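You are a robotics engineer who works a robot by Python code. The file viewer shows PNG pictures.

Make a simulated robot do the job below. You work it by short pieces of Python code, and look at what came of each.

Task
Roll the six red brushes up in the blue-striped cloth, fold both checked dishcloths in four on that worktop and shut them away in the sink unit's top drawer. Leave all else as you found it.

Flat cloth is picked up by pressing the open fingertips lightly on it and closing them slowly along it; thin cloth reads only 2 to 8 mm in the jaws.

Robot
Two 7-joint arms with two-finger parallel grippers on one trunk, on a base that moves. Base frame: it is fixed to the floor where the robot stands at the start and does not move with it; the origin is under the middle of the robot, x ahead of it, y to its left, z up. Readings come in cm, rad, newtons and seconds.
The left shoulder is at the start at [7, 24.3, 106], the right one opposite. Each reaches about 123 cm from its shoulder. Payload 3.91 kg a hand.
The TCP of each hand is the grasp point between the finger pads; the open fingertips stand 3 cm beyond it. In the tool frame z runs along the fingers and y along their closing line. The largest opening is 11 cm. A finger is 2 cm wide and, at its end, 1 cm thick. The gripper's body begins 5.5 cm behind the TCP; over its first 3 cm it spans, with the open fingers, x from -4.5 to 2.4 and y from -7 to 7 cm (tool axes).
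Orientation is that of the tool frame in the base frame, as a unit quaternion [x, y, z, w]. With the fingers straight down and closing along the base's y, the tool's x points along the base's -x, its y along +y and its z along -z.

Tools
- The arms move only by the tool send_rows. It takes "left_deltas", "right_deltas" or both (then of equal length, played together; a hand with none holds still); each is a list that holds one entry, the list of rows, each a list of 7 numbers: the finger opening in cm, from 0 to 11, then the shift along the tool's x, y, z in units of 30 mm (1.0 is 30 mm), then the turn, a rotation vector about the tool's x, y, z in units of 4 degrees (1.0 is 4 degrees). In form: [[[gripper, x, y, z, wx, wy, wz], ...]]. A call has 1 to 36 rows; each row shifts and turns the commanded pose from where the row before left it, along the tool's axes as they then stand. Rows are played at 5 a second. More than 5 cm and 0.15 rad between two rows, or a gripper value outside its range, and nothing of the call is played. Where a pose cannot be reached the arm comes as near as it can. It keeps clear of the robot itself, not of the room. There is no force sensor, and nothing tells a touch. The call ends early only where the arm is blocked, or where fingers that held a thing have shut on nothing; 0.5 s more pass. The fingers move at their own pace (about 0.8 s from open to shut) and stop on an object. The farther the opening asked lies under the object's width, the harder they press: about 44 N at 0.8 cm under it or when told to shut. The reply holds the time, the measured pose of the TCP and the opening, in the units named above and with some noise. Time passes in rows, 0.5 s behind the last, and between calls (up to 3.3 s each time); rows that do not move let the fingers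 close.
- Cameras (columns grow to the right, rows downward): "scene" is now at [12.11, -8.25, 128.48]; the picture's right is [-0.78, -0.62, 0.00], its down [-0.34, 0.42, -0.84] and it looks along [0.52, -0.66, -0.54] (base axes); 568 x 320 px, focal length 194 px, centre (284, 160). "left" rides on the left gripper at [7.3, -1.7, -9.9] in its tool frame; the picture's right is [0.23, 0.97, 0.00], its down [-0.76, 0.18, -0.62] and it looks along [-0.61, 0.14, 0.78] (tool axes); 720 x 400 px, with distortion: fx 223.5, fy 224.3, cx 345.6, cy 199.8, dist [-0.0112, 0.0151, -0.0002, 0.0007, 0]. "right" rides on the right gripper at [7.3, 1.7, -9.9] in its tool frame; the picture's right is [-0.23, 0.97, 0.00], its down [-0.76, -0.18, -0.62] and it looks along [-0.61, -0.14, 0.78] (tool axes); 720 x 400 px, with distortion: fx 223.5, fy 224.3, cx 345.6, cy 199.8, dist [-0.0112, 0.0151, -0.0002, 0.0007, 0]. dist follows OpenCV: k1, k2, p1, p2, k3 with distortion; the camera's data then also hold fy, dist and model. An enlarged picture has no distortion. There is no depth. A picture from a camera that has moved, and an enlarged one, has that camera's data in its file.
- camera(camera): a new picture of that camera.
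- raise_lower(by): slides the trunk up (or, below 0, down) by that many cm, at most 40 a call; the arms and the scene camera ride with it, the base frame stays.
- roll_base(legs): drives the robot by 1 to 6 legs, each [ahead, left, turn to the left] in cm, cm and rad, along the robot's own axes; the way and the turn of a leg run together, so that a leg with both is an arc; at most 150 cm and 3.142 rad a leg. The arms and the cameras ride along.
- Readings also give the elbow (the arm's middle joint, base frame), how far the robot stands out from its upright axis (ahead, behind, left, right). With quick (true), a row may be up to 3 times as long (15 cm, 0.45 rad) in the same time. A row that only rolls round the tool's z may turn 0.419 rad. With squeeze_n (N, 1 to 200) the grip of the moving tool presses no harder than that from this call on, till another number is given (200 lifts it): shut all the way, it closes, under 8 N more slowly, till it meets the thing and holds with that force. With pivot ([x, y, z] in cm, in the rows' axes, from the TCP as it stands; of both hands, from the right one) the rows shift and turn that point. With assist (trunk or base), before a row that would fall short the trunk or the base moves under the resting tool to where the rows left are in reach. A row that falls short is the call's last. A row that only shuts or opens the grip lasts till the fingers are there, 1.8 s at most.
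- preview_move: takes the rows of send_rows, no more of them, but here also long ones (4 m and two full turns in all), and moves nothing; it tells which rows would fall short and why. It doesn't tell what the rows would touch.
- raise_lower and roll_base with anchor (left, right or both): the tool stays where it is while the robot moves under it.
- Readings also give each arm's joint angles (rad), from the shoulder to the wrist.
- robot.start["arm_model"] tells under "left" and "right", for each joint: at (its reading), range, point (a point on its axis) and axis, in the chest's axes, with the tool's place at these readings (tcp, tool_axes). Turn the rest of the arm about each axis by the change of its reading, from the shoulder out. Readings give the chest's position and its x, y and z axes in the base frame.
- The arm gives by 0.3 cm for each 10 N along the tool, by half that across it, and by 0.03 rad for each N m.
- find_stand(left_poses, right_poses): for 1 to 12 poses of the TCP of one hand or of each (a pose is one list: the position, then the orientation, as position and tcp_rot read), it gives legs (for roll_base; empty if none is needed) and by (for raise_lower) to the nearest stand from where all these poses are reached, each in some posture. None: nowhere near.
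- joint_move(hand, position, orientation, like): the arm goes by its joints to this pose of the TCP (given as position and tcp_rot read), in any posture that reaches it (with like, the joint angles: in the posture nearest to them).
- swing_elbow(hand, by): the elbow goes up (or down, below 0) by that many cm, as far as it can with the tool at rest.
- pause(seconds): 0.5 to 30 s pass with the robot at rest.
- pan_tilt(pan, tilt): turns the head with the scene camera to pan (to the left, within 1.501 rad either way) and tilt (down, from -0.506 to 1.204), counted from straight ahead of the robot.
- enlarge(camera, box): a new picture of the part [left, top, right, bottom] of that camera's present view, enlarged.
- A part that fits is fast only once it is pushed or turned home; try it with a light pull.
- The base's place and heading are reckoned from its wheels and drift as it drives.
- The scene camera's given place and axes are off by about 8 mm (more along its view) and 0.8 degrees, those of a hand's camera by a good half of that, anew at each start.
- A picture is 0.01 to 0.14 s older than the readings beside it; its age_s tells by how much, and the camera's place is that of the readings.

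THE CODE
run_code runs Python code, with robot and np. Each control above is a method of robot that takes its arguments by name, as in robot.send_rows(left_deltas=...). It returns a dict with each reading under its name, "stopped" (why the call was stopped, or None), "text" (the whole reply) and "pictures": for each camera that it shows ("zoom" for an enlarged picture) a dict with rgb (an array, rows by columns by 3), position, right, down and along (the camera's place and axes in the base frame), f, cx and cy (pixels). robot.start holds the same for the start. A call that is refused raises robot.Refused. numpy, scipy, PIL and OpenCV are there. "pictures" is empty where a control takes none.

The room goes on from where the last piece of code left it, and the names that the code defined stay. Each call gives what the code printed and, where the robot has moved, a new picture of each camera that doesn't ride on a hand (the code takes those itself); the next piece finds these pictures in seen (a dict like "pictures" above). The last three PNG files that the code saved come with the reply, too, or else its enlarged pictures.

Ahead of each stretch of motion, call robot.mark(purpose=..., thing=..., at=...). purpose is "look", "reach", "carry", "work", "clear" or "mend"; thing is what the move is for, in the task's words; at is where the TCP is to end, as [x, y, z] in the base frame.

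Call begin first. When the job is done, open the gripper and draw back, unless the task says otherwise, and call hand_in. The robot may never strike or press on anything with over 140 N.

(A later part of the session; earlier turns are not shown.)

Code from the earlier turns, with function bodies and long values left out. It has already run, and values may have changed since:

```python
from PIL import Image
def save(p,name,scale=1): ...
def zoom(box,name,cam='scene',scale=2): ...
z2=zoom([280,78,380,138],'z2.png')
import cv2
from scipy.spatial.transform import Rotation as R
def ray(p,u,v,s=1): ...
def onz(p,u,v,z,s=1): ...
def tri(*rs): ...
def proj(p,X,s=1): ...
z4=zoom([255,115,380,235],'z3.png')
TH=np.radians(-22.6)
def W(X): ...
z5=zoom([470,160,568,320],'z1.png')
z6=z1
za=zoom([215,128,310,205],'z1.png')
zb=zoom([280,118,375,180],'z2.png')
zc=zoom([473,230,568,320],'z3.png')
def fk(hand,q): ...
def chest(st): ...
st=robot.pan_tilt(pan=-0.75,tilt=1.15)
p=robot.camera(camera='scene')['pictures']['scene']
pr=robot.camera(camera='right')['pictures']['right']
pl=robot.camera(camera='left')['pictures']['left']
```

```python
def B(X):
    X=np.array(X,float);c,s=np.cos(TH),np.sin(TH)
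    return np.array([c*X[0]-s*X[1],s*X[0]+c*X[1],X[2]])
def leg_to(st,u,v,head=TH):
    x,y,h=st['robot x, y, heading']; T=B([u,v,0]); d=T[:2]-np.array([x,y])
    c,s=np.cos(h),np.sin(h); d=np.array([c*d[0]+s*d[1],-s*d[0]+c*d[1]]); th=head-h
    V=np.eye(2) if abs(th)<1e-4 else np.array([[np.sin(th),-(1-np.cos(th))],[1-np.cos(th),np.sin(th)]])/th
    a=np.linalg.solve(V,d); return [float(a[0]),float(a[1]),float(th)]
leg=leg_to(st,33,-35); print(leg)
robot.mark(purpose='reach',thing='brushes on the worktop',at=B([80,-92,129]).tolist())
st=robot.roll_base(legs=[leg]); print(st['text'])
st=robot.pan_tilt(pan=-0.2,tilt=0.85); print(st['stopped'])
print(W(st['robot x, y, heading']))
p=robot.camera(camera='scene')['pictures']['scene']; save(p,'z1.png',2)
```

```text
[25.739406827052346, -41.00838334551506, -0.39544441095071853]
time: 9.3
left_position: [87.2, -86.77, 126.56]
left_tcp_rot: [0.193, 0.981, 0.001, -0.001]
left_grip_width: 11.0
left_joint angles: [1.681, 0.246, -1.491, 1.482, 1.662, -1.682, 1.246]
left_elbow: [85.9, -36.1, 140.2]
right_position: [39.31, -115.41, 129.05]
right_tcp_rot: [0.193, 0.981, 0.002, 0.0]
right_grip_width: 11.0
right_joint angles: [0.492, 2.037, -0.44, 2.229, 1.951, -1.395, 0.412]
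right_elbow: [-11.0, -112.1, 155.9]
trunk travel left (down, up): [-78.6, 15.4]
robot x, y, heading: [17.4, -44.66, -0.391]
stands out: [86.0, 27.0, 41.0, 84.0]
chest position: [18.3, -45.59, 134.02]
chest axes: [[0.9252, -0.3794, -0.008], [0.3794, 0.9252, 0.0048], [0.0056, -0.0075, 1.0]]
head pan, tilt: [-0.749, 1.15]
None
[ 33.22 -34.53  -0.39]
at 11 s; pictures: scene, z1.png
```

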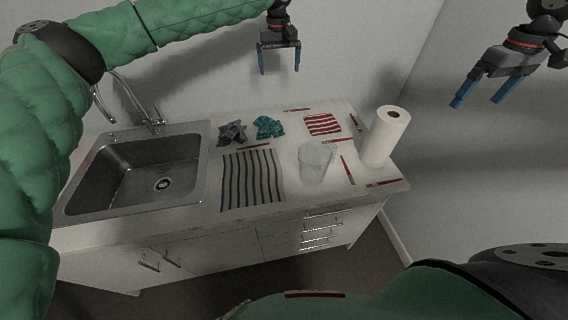

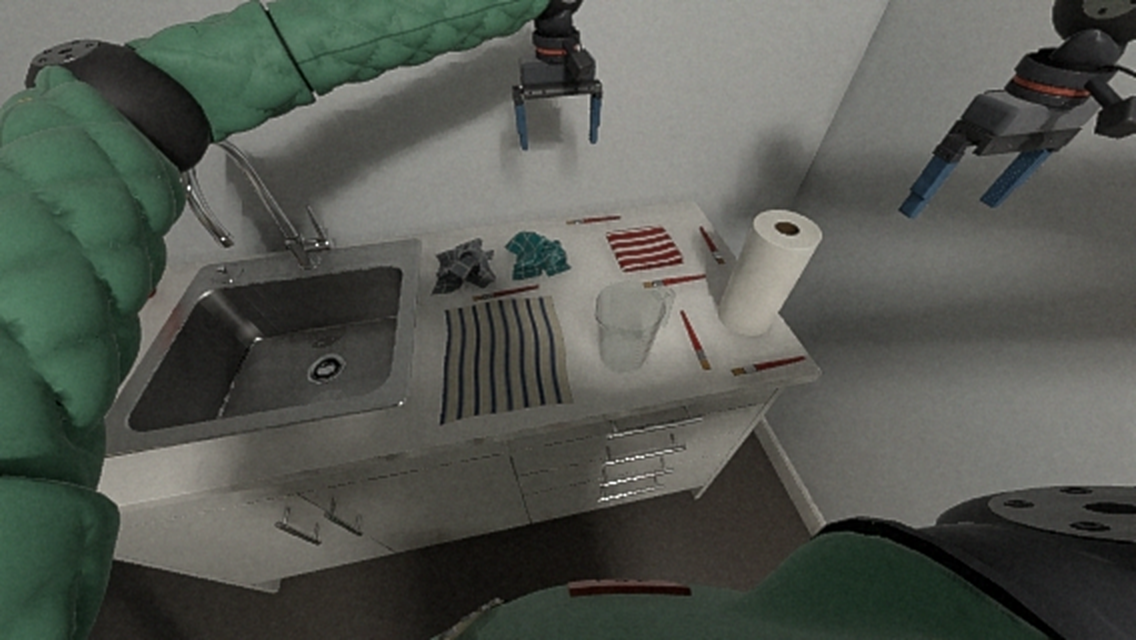

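```python
a1=zoom([205,135,300,215],'z1.png')
a2=zoom([290,135,410,195],'z2.png')
a3=zoom([275,98,370,150],'z3.png')
print(a1['f'],a2['f'],a3['f'],W(a1['position']))
```

```text
776.3 918.6 1160.3 [ 47.86 -36.68 153.89]
at 11 s; pictures: z1.png, z2.png, z3.png
```

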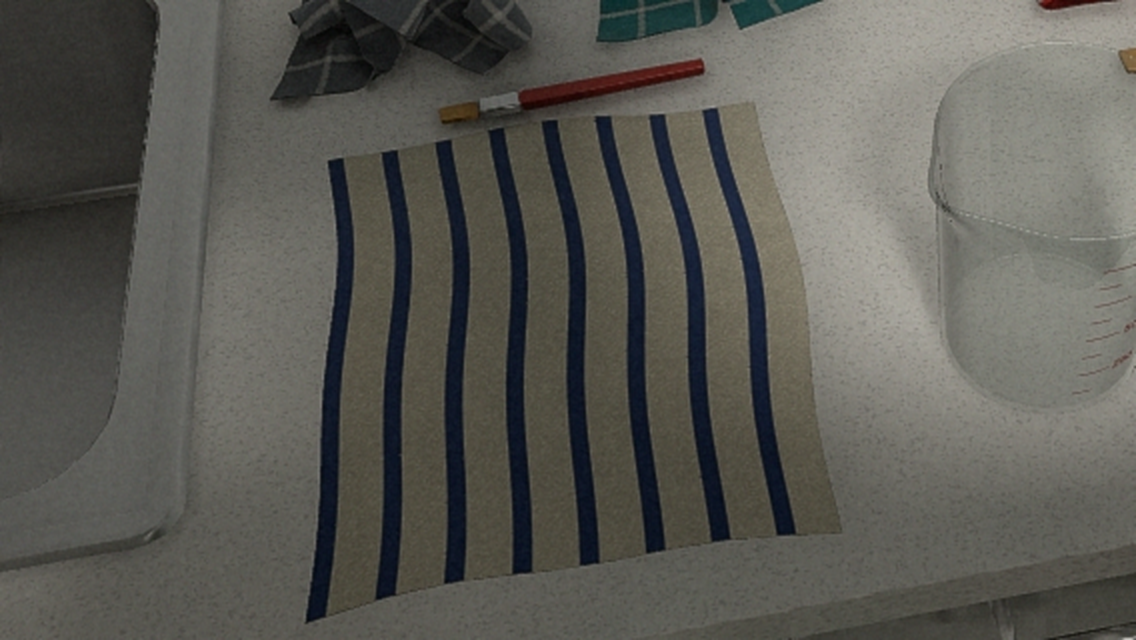

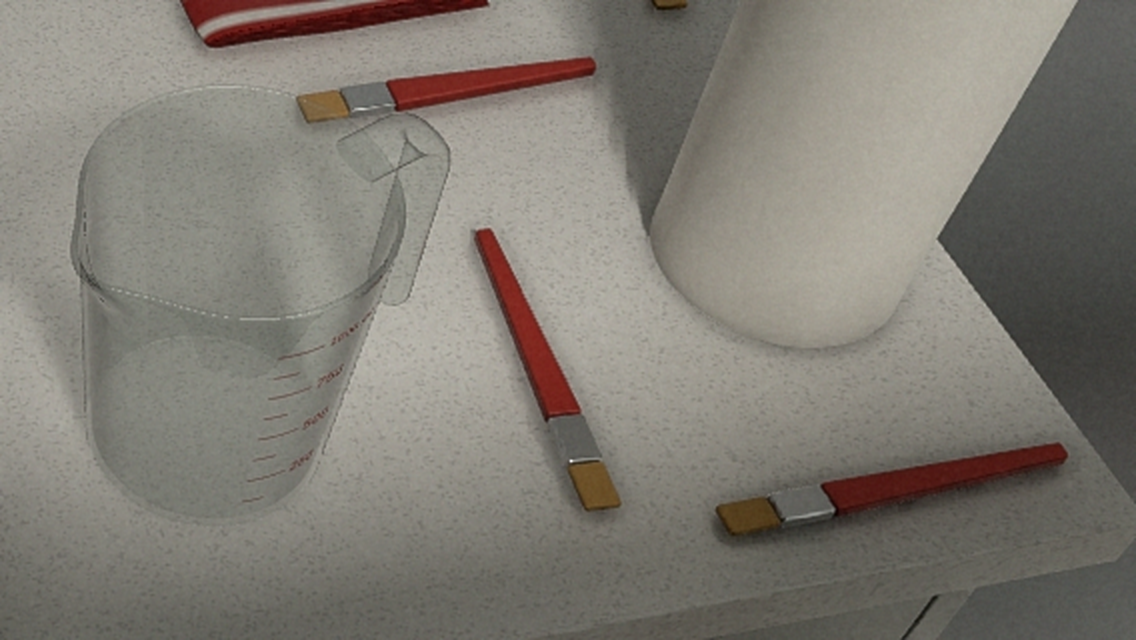

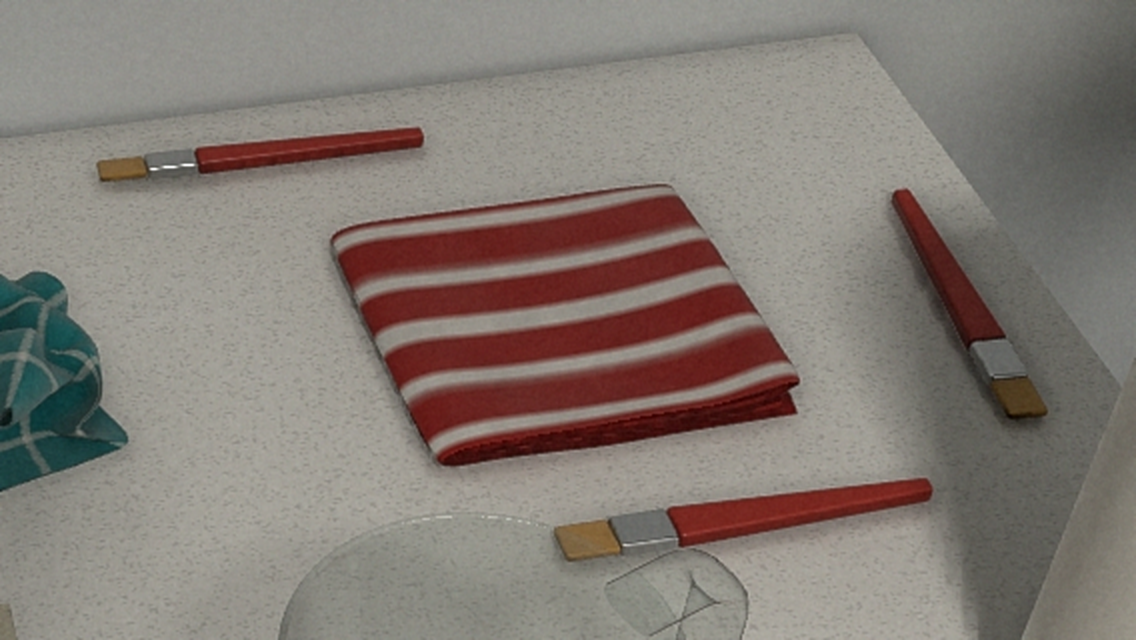

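```python
from PIL import ImageDraw
def pose(st,h):
    return np.array(st[h+'_position'],float),R.from_quat(st[h+'_tcp_rot'])
def draw_fingers(p,st,name,s=2):
    im=Image.fromarray(np.asarray(p['rgb']).astype(np.uint8)); im=im.resize((im.width*s,im.height*s),Image.LANCZOS); d=ImageDraw.Draw(im)
    for h in ('left','right'):
        P,Q=pose(st,h); w=st[h+'_grip_width']/2
        for sg in (-1,1):
            X=[P+Q.apply([x,sg*y,3]) for x,y in [(-1,w),(1,w),(1,w+1),(-1,w+1),(-1,w)]]
            if all((x-p['position'])@p['along']>1 for x in X):
                d.line([tuple(proj(p,x,s)) for x in X],fill=(255,255,0),width=1)
    im.save(name)
c1=zoom([235,30,330,83],'t.png'); draw_fingers(c1,st,'z1.png')
c2=zoom([440,65,535,118],'t.png'); draw_fingers(c2,st,'z2.png')
pl=robot.camera(camera='left')['pictures']['left']; draw_fingers(pl,st,'z3.png')
stc=st
```

```text
at 11 s; pictures: t.png, z2.png, z3.png
```

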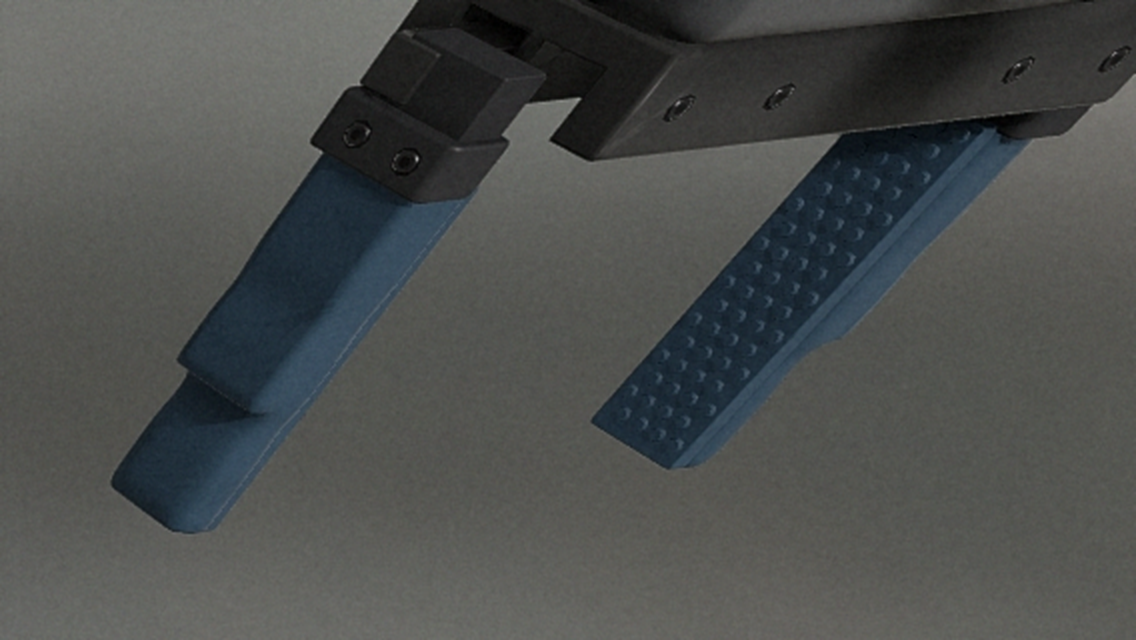

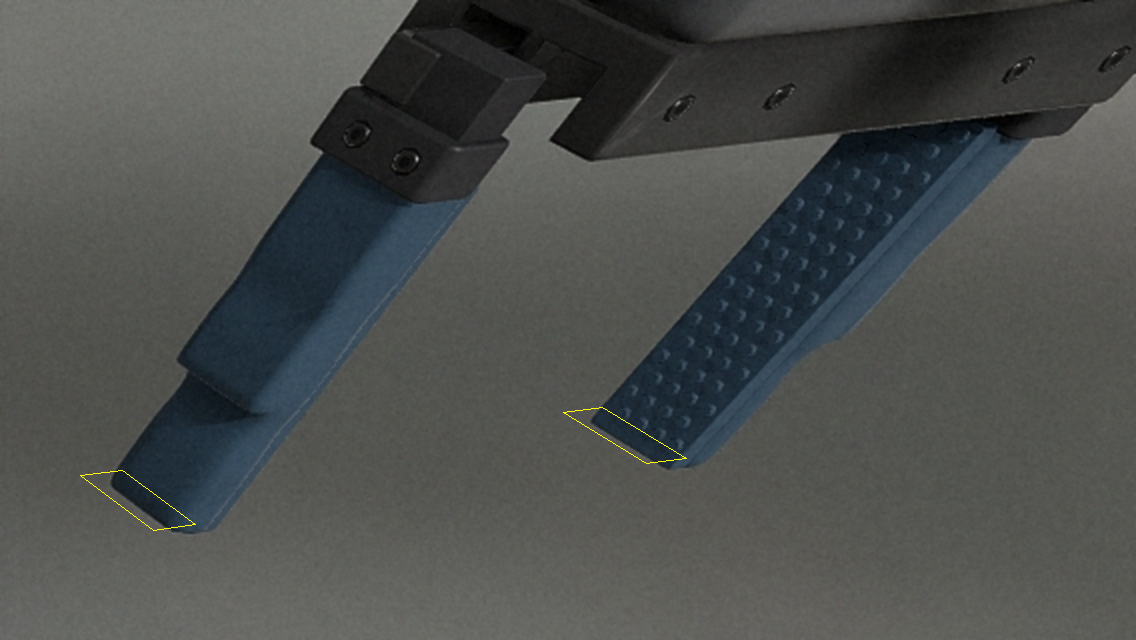

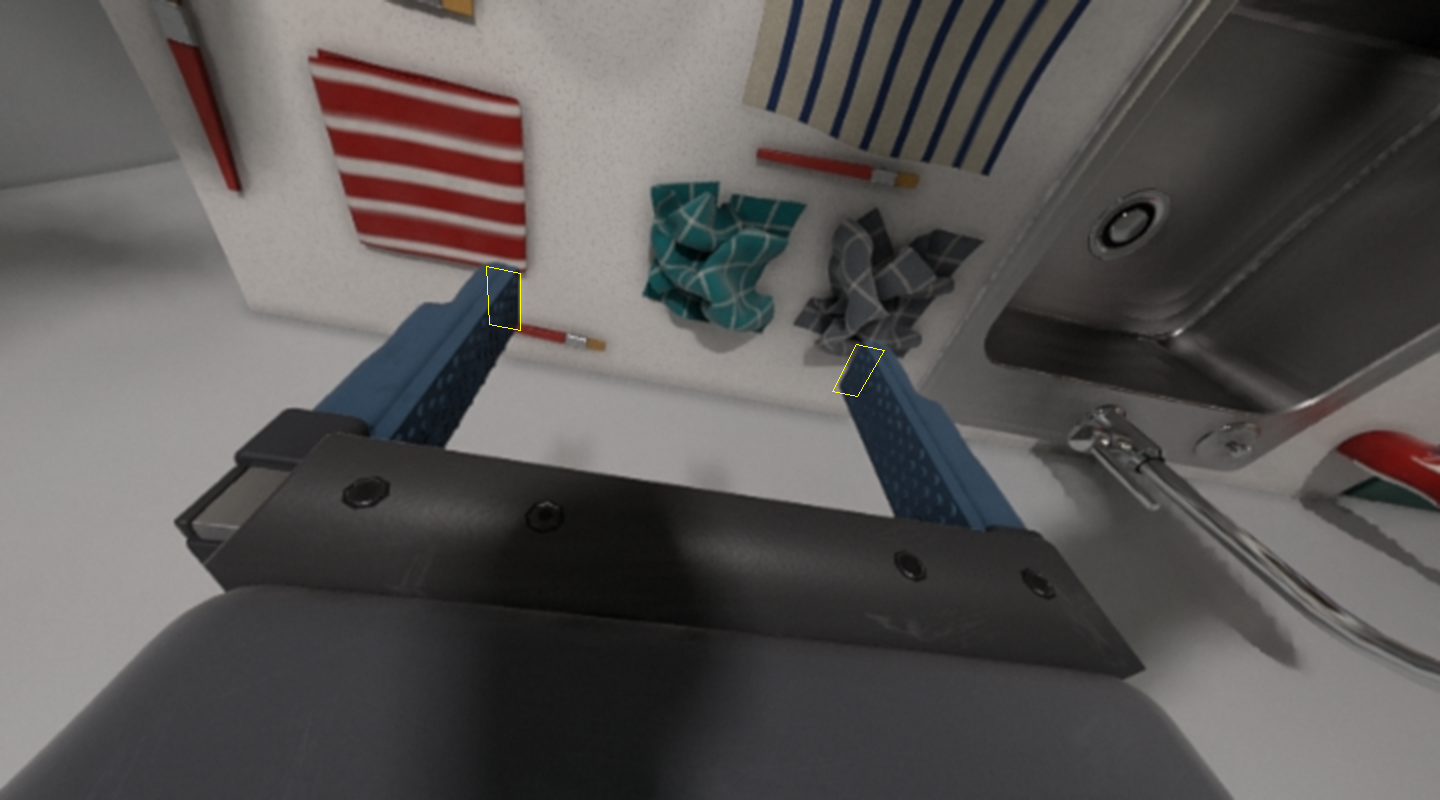

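```python
draw_fingers(c1,st,'z1.png')
pr=robot.camera(camera='right')['pictures']['right']; draw_fingers(pr,st,'z2.png')
l1=robot.enlarge(camera='left',box=[300,0,560,190])['pictures']['zoom']; draw_fingers(l1,st,'z3.png')
```

```text
at 11 s; pictures: z1.png, z2.png, z3.png
```

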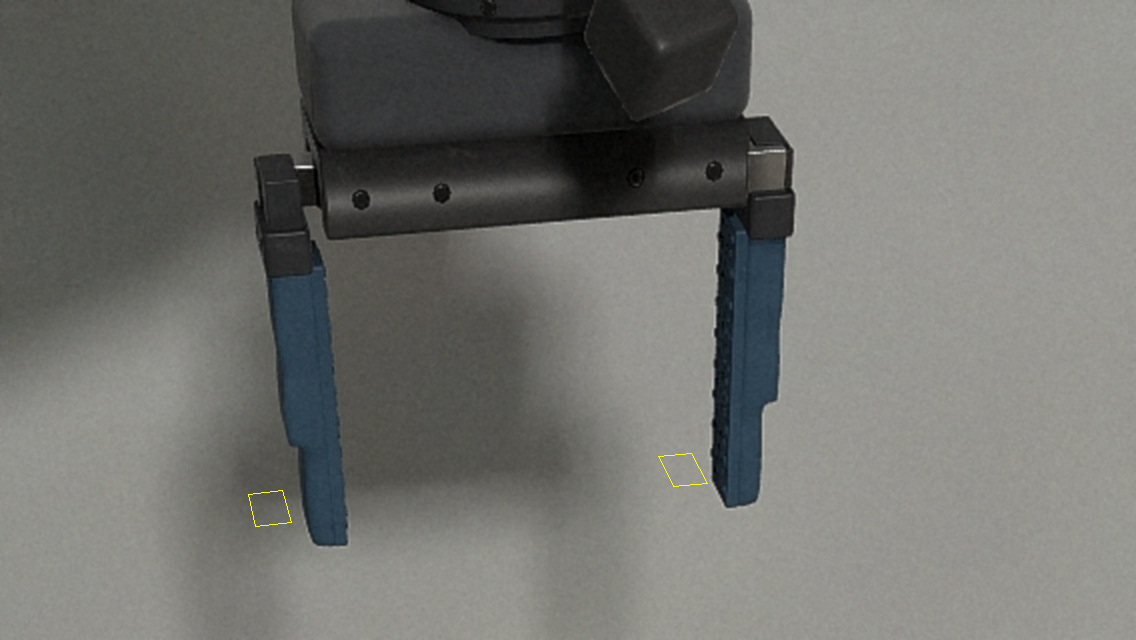

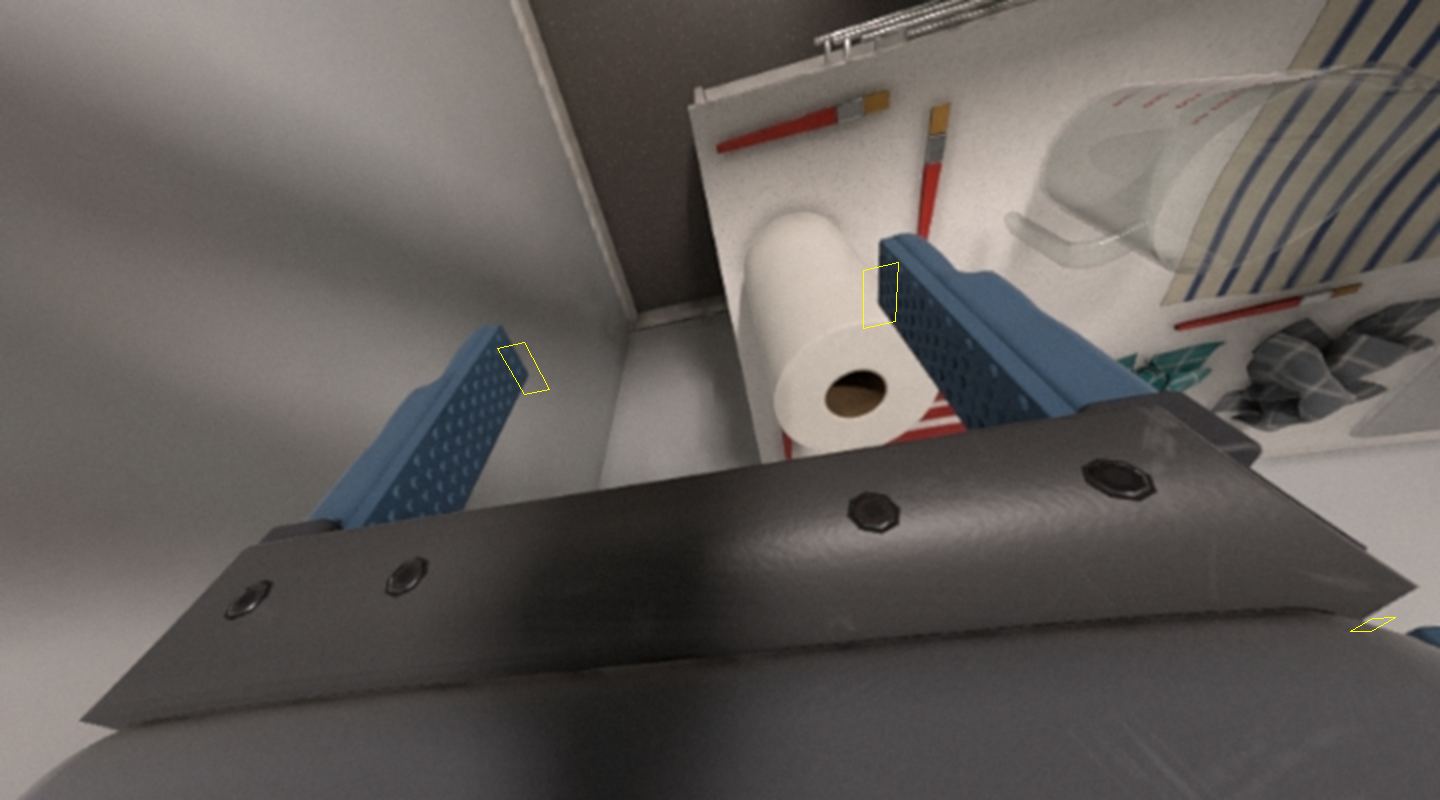

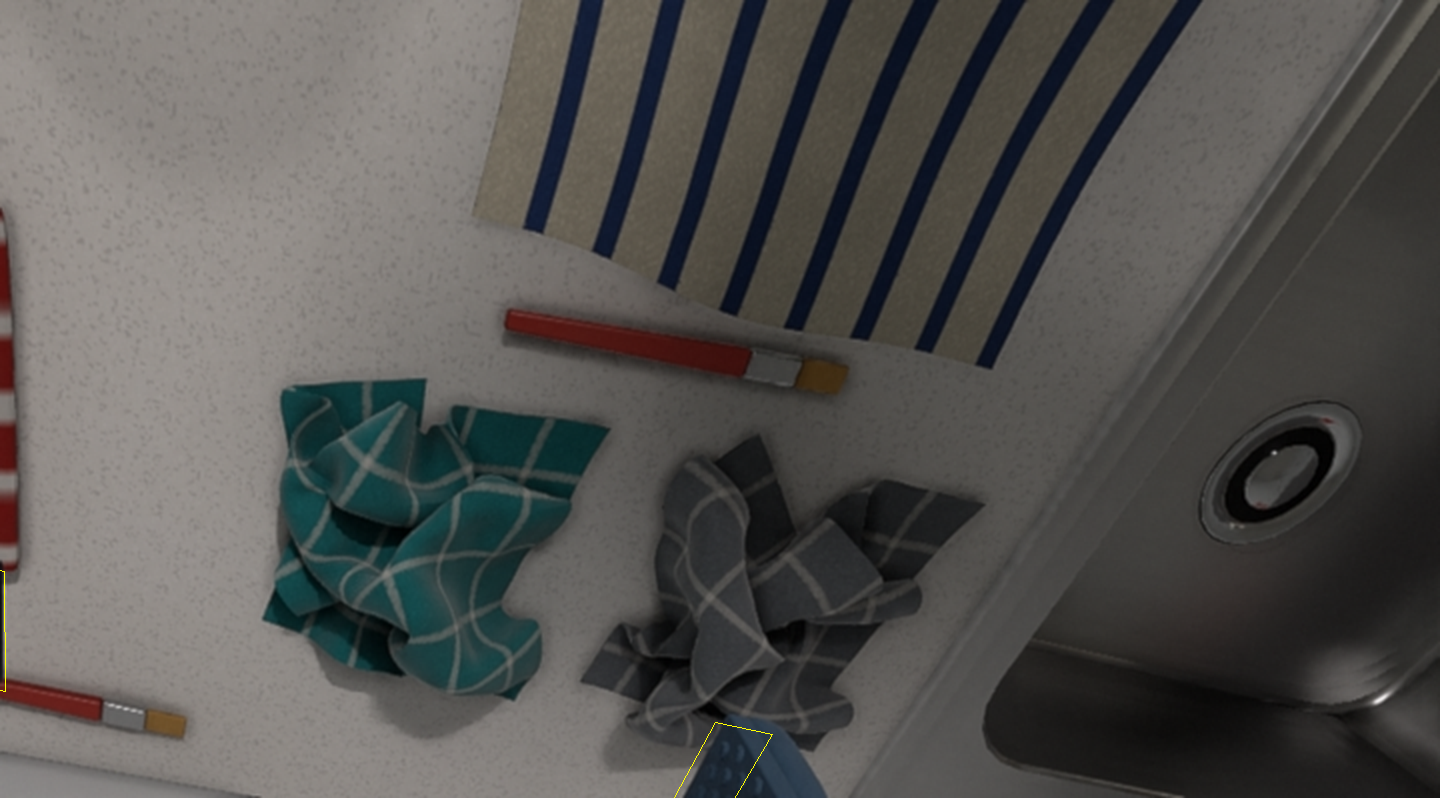

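```python
r1=zoom([330,20,520,125],'z1.png','right')
r2=zoom([540,100,720,200],'z2.png','right')
l2=zoom([50,0,290,180],'z3.png','left')
```

```text
at 11 s; pictures: z1.png, z2.png, z3.png
```

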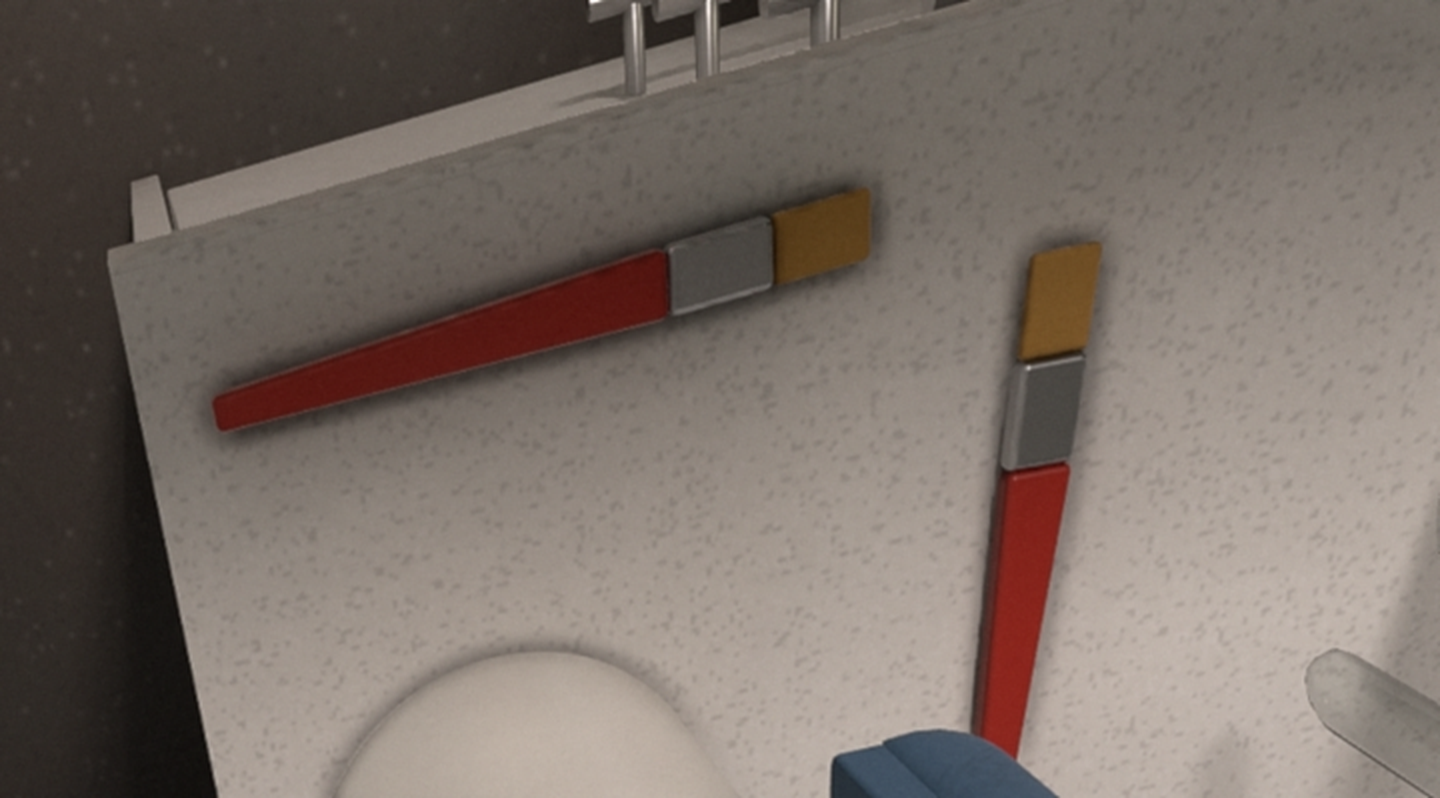

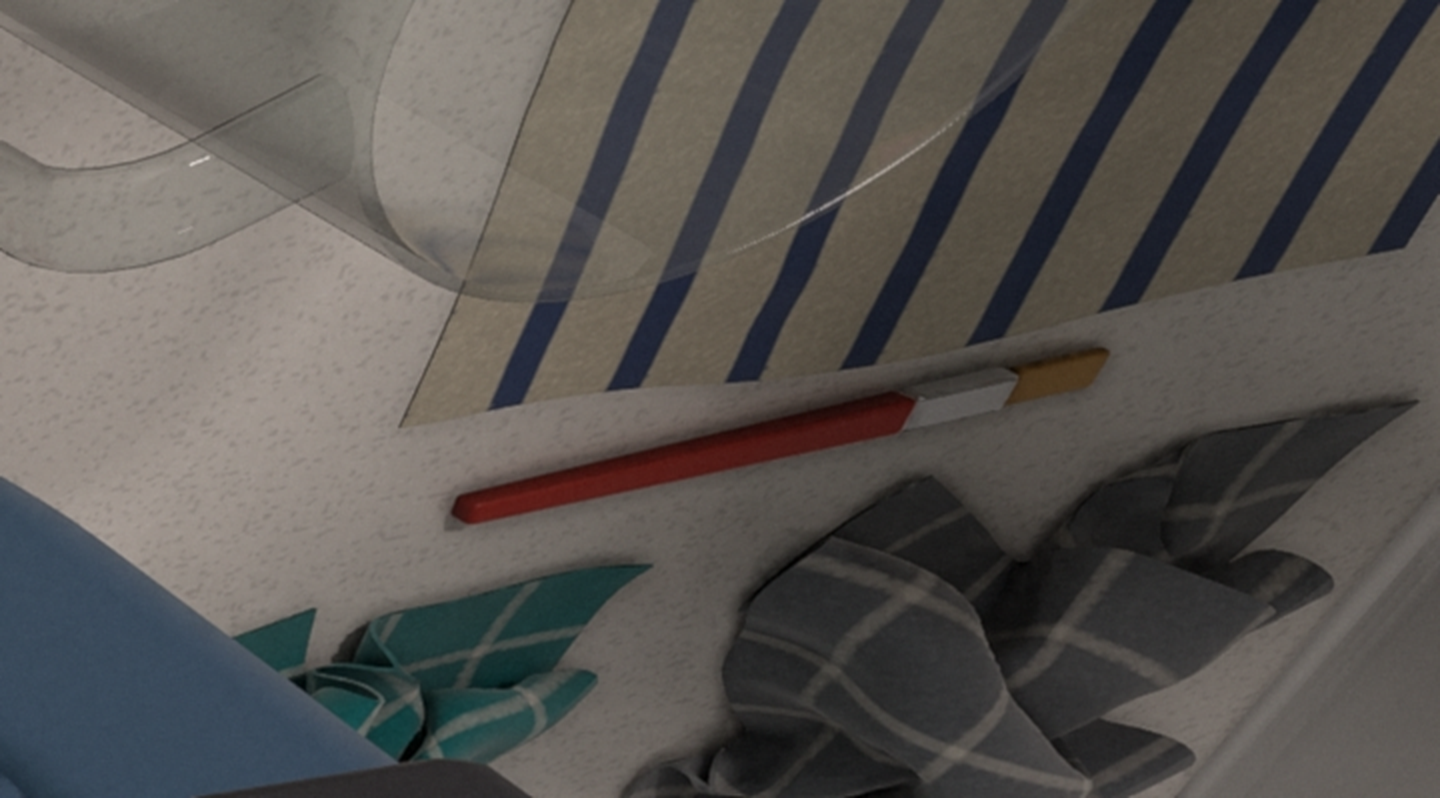

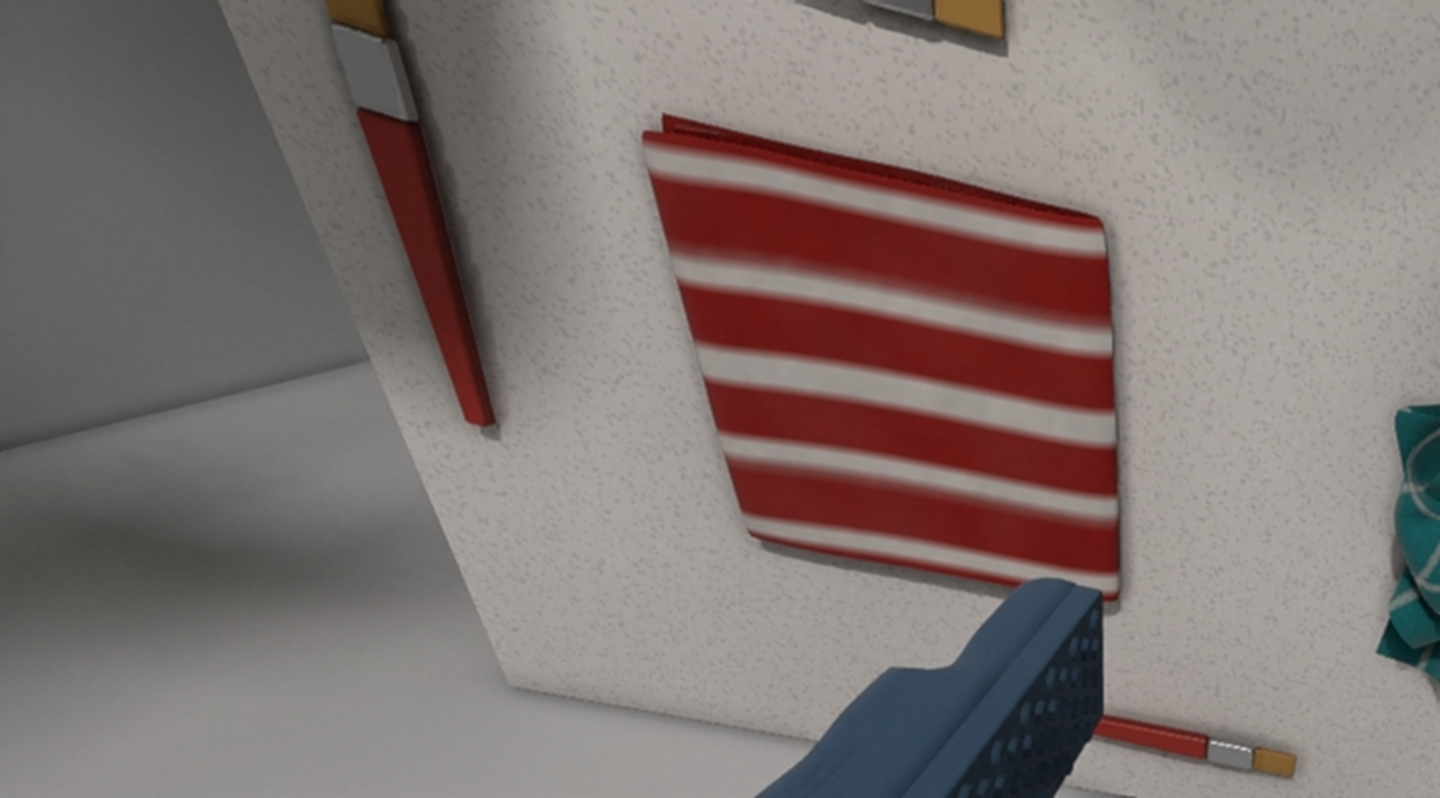

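```python
from scipy.optimize import least_squares
CAL={'scene':np.zeros(6),'left':np.zeros(6),'right':np.zeros(6)}
def corr(p,cam,c=None):
    c=CAL[cam] if c is None else c
    M=np.array([p['right'],p['down'],p['along']],float).T
    M2=M@R.from_rotvec(c[3:]).as_matrix()
    q=dict(p); q['position']=np.array(p['position'],float)+M@c[:3]; q['right'],q['down'],q['along']=M2.T
    return q
PL,QL=pose(stc,'left');PR,QR=pose(stc,'right')
def T(h,x): return (PL+QL.apply(x)) if h=='left' else (PR+QR.apply(x))
# known tool-frame points
known=[('scene',c2,'right',(-1,-5.5,3),(592,421)),('scene',c2,'right',(1,-5.5,3),(669,469)),('scene',c2,'right',(1,5.5,3),(213,530)),
('scene',c1,'left',(1,5.5,3),(347,545)),('scene',c1,'left',(1,-5.5,3),(727,507)),('scene',c1,'left',(-1,-5.5,3),(711,478)),
('left',l2,'left',(1,-5.5,3),(1102,591)),('left',l2,'left',(-1,-5.5,3),(1103,713)),('left',pl,'left',(1,5.5,3),(860,345)),('left',pl,'left',(-1,5.5,3),(837,388)),
('right',pr,'right',(1,-5.5,3),(499,325)),('right',pr,'right',(-1,-5.5,3),(528,375)),('right',r1,'right',(1,5.5,3),(833,759)),('right',pr,'right',(-1,5.5,3),(879,305))]
screws=[('left',pl,'left',[(366,492),(545,515),(910,565),(1038,583)]),('right',pr,'right',[(248,599),(407,576),(874,511),(1118,478)]),
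('scene',c1,'left',[(714,171),(636,178),(442,193),(361,200)]),('scene',c2,'right',[(1115,58),(1019,69),(780,96),(681,108)])]
pts={'FL':[('scene',a1,328,160),('left',l1,993,368),('right',r2,1406,248)],
'FR':[('scene',a1,754,101),('left',l1,473,215),('right',r2,399,427)],
'g1':[('scene',a1,270,99),('left',l1,987,504),('right',r2,1420,401)],
't1':[('scene',a1,597,42),('left',l1,611,429),('right',r2,653,564)],
't2':[('scene',a1,742,29),('left',l1,426,378),('right',r2,316,608)],
'b2j':[('scene',a3,196,155),('left',l2,1207,748)],
'b3j':[('scene',a2,565,413),('right',r1,1040,470)],
'b4j':[('scene',a2,829,494),('right',r1,668,283)],
'b4e':[('scene',a2,1063,450),('right',r1,216,415)],
'b5j':[('scene',a3,989,340),('left',l2,384,116)],
'b5e':[('scene',a3,902,191),('left',l2,476,424)],
'redc':[('scene',a3,797,414),('left',l2,663,114)],
'BR':[('scene',a3,856,33),('left',l2,508,685)]}
X0={k:tri(*[ray(p,u,v,2) for c,p,u,v in o])[0] for k,o in pts.items()}
keys=list(pts)
def res(x,verbose=False):
    cal={'scene':x[:6],'left':x[6:12],'right':x[12:18]}; sx,y1,y2,sz,zt,tipz,tipx=x[18:25]; out=[]
    for n,c in cal.items():
        k=1 if n=='scene' else .6
        out+=list(c[:3]/(0.6*k))+list(c[3:]/(np.radians(0.6)*k))
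    def e(cam,p,X,uv,sig=2.):
        q=corr(p,cam,cal[cam]); r=(proj(q,X,2)-np.array(uv))/sig
        return list(r)
    for cam,p,h,xt,uv in known: 
        r=e(cam,p,T(h,(xt[0]*tipx,xt[1],tipz)),uv,3.); out+=r
        if verbose: print(cam,h,xt,np.array(r)*3)
    out+=[(tipz-3)/0.05,(tipx-1)/0.05]
    for cam,p,h,uvs in screws:
        for y,uv in zip((-y2,-y1,y1,y2),uvs):
            r=e(cam,p,T(h,(sx,y,sz)),uv,3.); out+=r
            if verbose: print('screw',cam,h,np.array(r)*3)
    for i,k in enumerate(keys):
        X=x[25+3*i:28+3*i]
        for cam,p,u,v in pts[k]:
            r=e(cam,p,X,(u,v)); out+=r
        if verbose: print(k,W(X),np.array(out[-2*len(pts[k]):])*2)
    return np.array(out)
x0=np.r_[np.zeros(18),2.4,2.5,4.5,-6.5,90.3,3,1,np.concatenate([X0[k] for k in keys])]
sol=least_squares(res,x0,loss='soft_l1'); res(sol.x,True)
for i,n in enumerate(('scene','left','right')): CAL[n]=sol.x[6*i:6*i+6]; print(n,CAL[n][:3],np.degrees(CAL[n][3:]))
print(sol.x[18:25])
```

```text
scene right (-1, -5.5, 3) [-0.83 -1.01]
scene right (1, -5.5, 3) [-0.41 -1.38]
scene right (1, 5.5, 3) [ 2.68 -2.13]
scene left (1, 5.5, 3) [ 3.82 -2.78]
scene left (1, -5.5, 3) [-3.36 -1.36]
scene left (-1, -5.5, 3) [-1.62 -0.42]
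left left (1, -5.5, 3) [ 1.19 -0.29]
left left (-1, -5.5, 3) [0.84 0.89]
left left (1, 5.5, 3) [ 0.87 -3.66]
left left (-1, 5.5, 3) [-0.49 -1.92]
right right (1, -5.5, 3) [ 3.6  -1.02]
right right (-1, -5.5, 3) [ 2.47 -0.87]
right right (1, 5.5, 3) [-3.51 -0.41]
right right (-1, 5.5, 3) [-1.96 -0.62]
screw left left [-0.58 -0.91]
screw left left [-0.4   0.67]
screw left left [-0.3   0.57]
screw left left [-1.06  0.26]
screw right right [ 0.45 -0.56]
screw right right [-0.25 -0.33]
screw right right [0.77 0.9 ]
screw right right [1.37 1.17]
screw scene left [-2.71  0.72]
screw scene left [-2.24  0.01]
screw scene left [0.28 0.57]
screw scene left [1.62 0.04]
screw scene right [0.25 1.43]
screw scene right [0.21 1.23]
screw scene right [0.59 1.07]
screw scene right [-0.28  0.3 ]
FL [109.53 -18.9   91.16] [ 0.76  0.02  0.09  0.77  0.09 -0.39]
FR [109.53 -42.95  91.07] [ 0.43  1.06 -0.88  0.61  0.51 -0.11]
g1 [114.77 -15.52  91.39] [0.58 0.95 0.15 0.38 0.12 0.23]
t1 [115.68 -34.48  91.79] [-0.28 -1.35  0.81 -0.46 -0.43 -0.12]
t2 [115.69 -43.12  91.22] [-0.68 -0.66  0.58 -0.85 -0.42  0.33]
b2j [135.62 -55.77  92.09] [ 0.57 -0.02  0.58  0.18]
b3j [ 88.08 -69.7   91.67] [-0.07 -0.12 -0.04 -0.07]
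b4j [ 82.06 -78.54  91.77] [0.5  0.72 0.29 0.39]
b4e [ 82.43 -89.25  91.57] [-0.1  -0.13 -0.06 -0.07]
b5j [116.48 -85.97  91.61] [-0.83  0.62 -0.69  0.27]
b5e [127.14 -86.63  91.66] [-0.25  0.2  -0.24  0.1 ]
redc [114.17 -76.69  91.05] [-0.04  0.02 -0.03  0.01]
BR [140.65 -90.14  91.11] [ 0.23 -0.21  0.24 -0.13]
scene [-0.31  0.54 -1.42] [ 0.33 -0.95 -0.19]
left [-0.15  0.11  0.25] [-0.07  0.29  0.05]
right [0.19 0.44 1.43] [ 0.04 -0.1  -0.1 ]
[ 2.35  2.49  4.54 -6.34 92.63  3.    0.95]
at 11 s; pictures: none, as the robot has not moved
```

```python
ZT=91.0
def C(p,cam='scene'): return corr(p,cam)
def WP(p,u,v,z,cam='scene',s=2): return W(onz(corr(p,cam),u,v,z,s))
def projN(p,X):
    X=X-p['position']; z=X@p['along'];x=X@p['right']/z;y=X@p['down']/z
    if 'dist' in p:
        k1,k2,p1,p2,k3=p['dist'];r2=x*x+y*y;c=1+k1*r2+k2*r2*r2+k3*r2**3
        x,y=x*c+2*p1*x*y+p2*(r2+2*x*x),y*c+p1*(r2+2*y*y)+2*p2*x*y
    u=p['f']*x+p['cx']; v=p.get('fy',p['f'])*y+p['cy']
    return np.where(z>0,u,-1e4),np.where(z>0,v,-1e4)
def topview(u0,u1,v0,v1,z=ZT,name='top.png',ppc=None,cam='scene',grid=5,gain=1.0,tile=90):
    # v0>v1 (left to right); mosaic of enlarged pictures, rectified onto the plane z
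    ppc=ppc or min(1300/(v0-v1),1000/(u1-u0))
    Wd,H=int((v0-v1)*ppc),int((u1-u0)*ppc)
    vv,uu=np.meshgrid(v0-(np.arange(Wd)+.5)/ppc,u1-(np.arange(H)+.5)/ppc)
    c,s=np.cos(TH),np.sin(TH)
    X=np.stack([c*uu-s*vv,s*uu+c*vv,np.full_like(uu,z)],-1)
    full=corr(robot.camera(camera=cam)['pictures'][cam],cam); h,w=full['rgb'].shape[:2]
    a,b=projN(full,X); ok=(a>=0)&(a<w)&(b>=0)&(b<h)
    out=cv2.remap(full['rgb'].astype(np.uint8),a.astype(np.float32),b.astype(np.float32),cv2.INTER_CUBIC)
    tw=tile if cam=='scene' else tile*2; th=int(tw*h/w)
    x0,x1,y0,y1=int(a[ok].min()),int(a[ok].max())+1,int(b[ok].min()),int(b[ok].max())+1
    for xs in range(x0,x1,tw):
        for ys in range(y0,y1,th):
            m=ok&(a>=xs)&(a<xs+tw)&(b>=ys)&(b<ys+th)
            if m.sum()<20: continue
            bx=[max(xs-3,0),max(ys-2,0),min(xs+tw+3,w),min(ys+th+2,h)]
            try: p=corr(robot.enlarge(camera=cam,box=bx)['pictures']['zoom'],cam)
            except Exception as e: continue
            aa,bb=projN(p,X); m&=(aa>=0)&(aa<p['rgb'].shape[1]-1)&(bb>=0)&(bb<p['rgb'].shape[0]-1)
            o=cv2.remap(p['rgb'].astype(np.uint8),aa.astype(np.float32),bb.astype(np.float32),cv2.INTER_CUBIC); out[m]=o[m]
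    out=np.clip(255*(out/255.)**(1/gain),0,255).astype(np.uint8)
    im=Image.fromarray(out).convert('RGBA'); ov=Image.new('RGBA',im.size,(0,0,0,0)); d=ImageDraw.Draw(ov)
    if grid:
        for u in range(int(np.ceil(u0/grid))*grid,int(u1)+1,grid):
            y=(u1-u)*ppc; d.line([(0,y),(Wd,y)],fill=(255,255,0,70)); d.text((2,y-11),str(u),fill=(255,255,0,255))
        for v in range(int(np.ceil(v1/grid))*grid,int(v0)+1,grid):
            x=(v0-v)*ppc; d.line([(x,0),(x,H)],fill=(255,255,0,70)); d.text((x+2,2),str(v),fill=(255,255,0,255))
    Image.alpha_composite(im,ov).convert('RGB').save(name); print(name,'px/cm',round(ppc,2),'u=%g-y/ppc v=%g-x/ppc'%(u1,v0))
    return out
_=topview(75,143,-8,-96,z=91.5,ppc=15,gain=1.2)
print('jug rim',[WP(a2,u,v,105.5) for u,v in [(72,245),(405,215),(255,319),(240,86),(450,160),(405,113)]])
print('jug handle low',tri(ray(C(a2),396,303,2),ray(C(r1,'right'),1325,665,2)))
print('brushes')
for n,p,a,b in [('b1',a1,(440,112),(703,64)),('b2',a3,(97,168),(421,132)),('b3',a2,(604,506),(484,231)),('b4',a2,(721,517),(1063,450)),('b5',a3,(1028,412),(902,191)),('b6',a3,(560,541),(931,485))]:
    A,Bb=WP(p,*a,91.6),WP(p,*b,91.7); print(n,A,Bb,np.linalg.norm(A-Bb))
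print('widths',[np.linalg.norm(WP(r1,*a,91.7,'right')-WP(r1,*b,91.7,'right')) for a,b in [((664,251),(668,316)),((213,398),(220,432)),((866,188),(871,256))]])
```

```text
top.png px/cm 15 u=143-y/ppc v=-8-x/ppc
jug rim [array([ 89.38, -48.01, 105.5 ]), array([ 88.49, -60.21, 105.5 ]), array([ 84.8 , -53.45, 105.5 ]), array([ 96.24, -56.28, 105.5 ]), array([ 90.84, -62.81, 105.5 ]), array([ 93.57, -62.03, 105.5 ])]
jug handle low (array([ 61.74, -94.54,  94.32]), [0.1, 0.1])
brushes
b1 [111.66 -25.18  91.6 ] [112.56 -40.41  91.7 ] 15.26167763324006
b2 [136.21 -51.2   91.6 ] [135.88 -66.55  91.7 ] 15.355895601267918
b3 [ 83.36 -69.41  91.6 ] [ 98.6  -70.19  91.7 ] 15.259140511323173
b4 [ 81.97 -73.83  91.6 ] [ 82.34 -89.13  91.7 ] 15.306812676916337
b5 [111.86 -85.62  91.6 ] [127.08 -86.6   91.7 ] 15.250225959660245
b6 [108.25 -64.52  91.6 ] [108.38 -79.87  91.7 ] 15.35176321240663
widths [np.float64(1.3249179508801465), np.float64(0.7526439063184781), np.float64(1.3694680157151267)]
at 11 s; pictures: top.png
```

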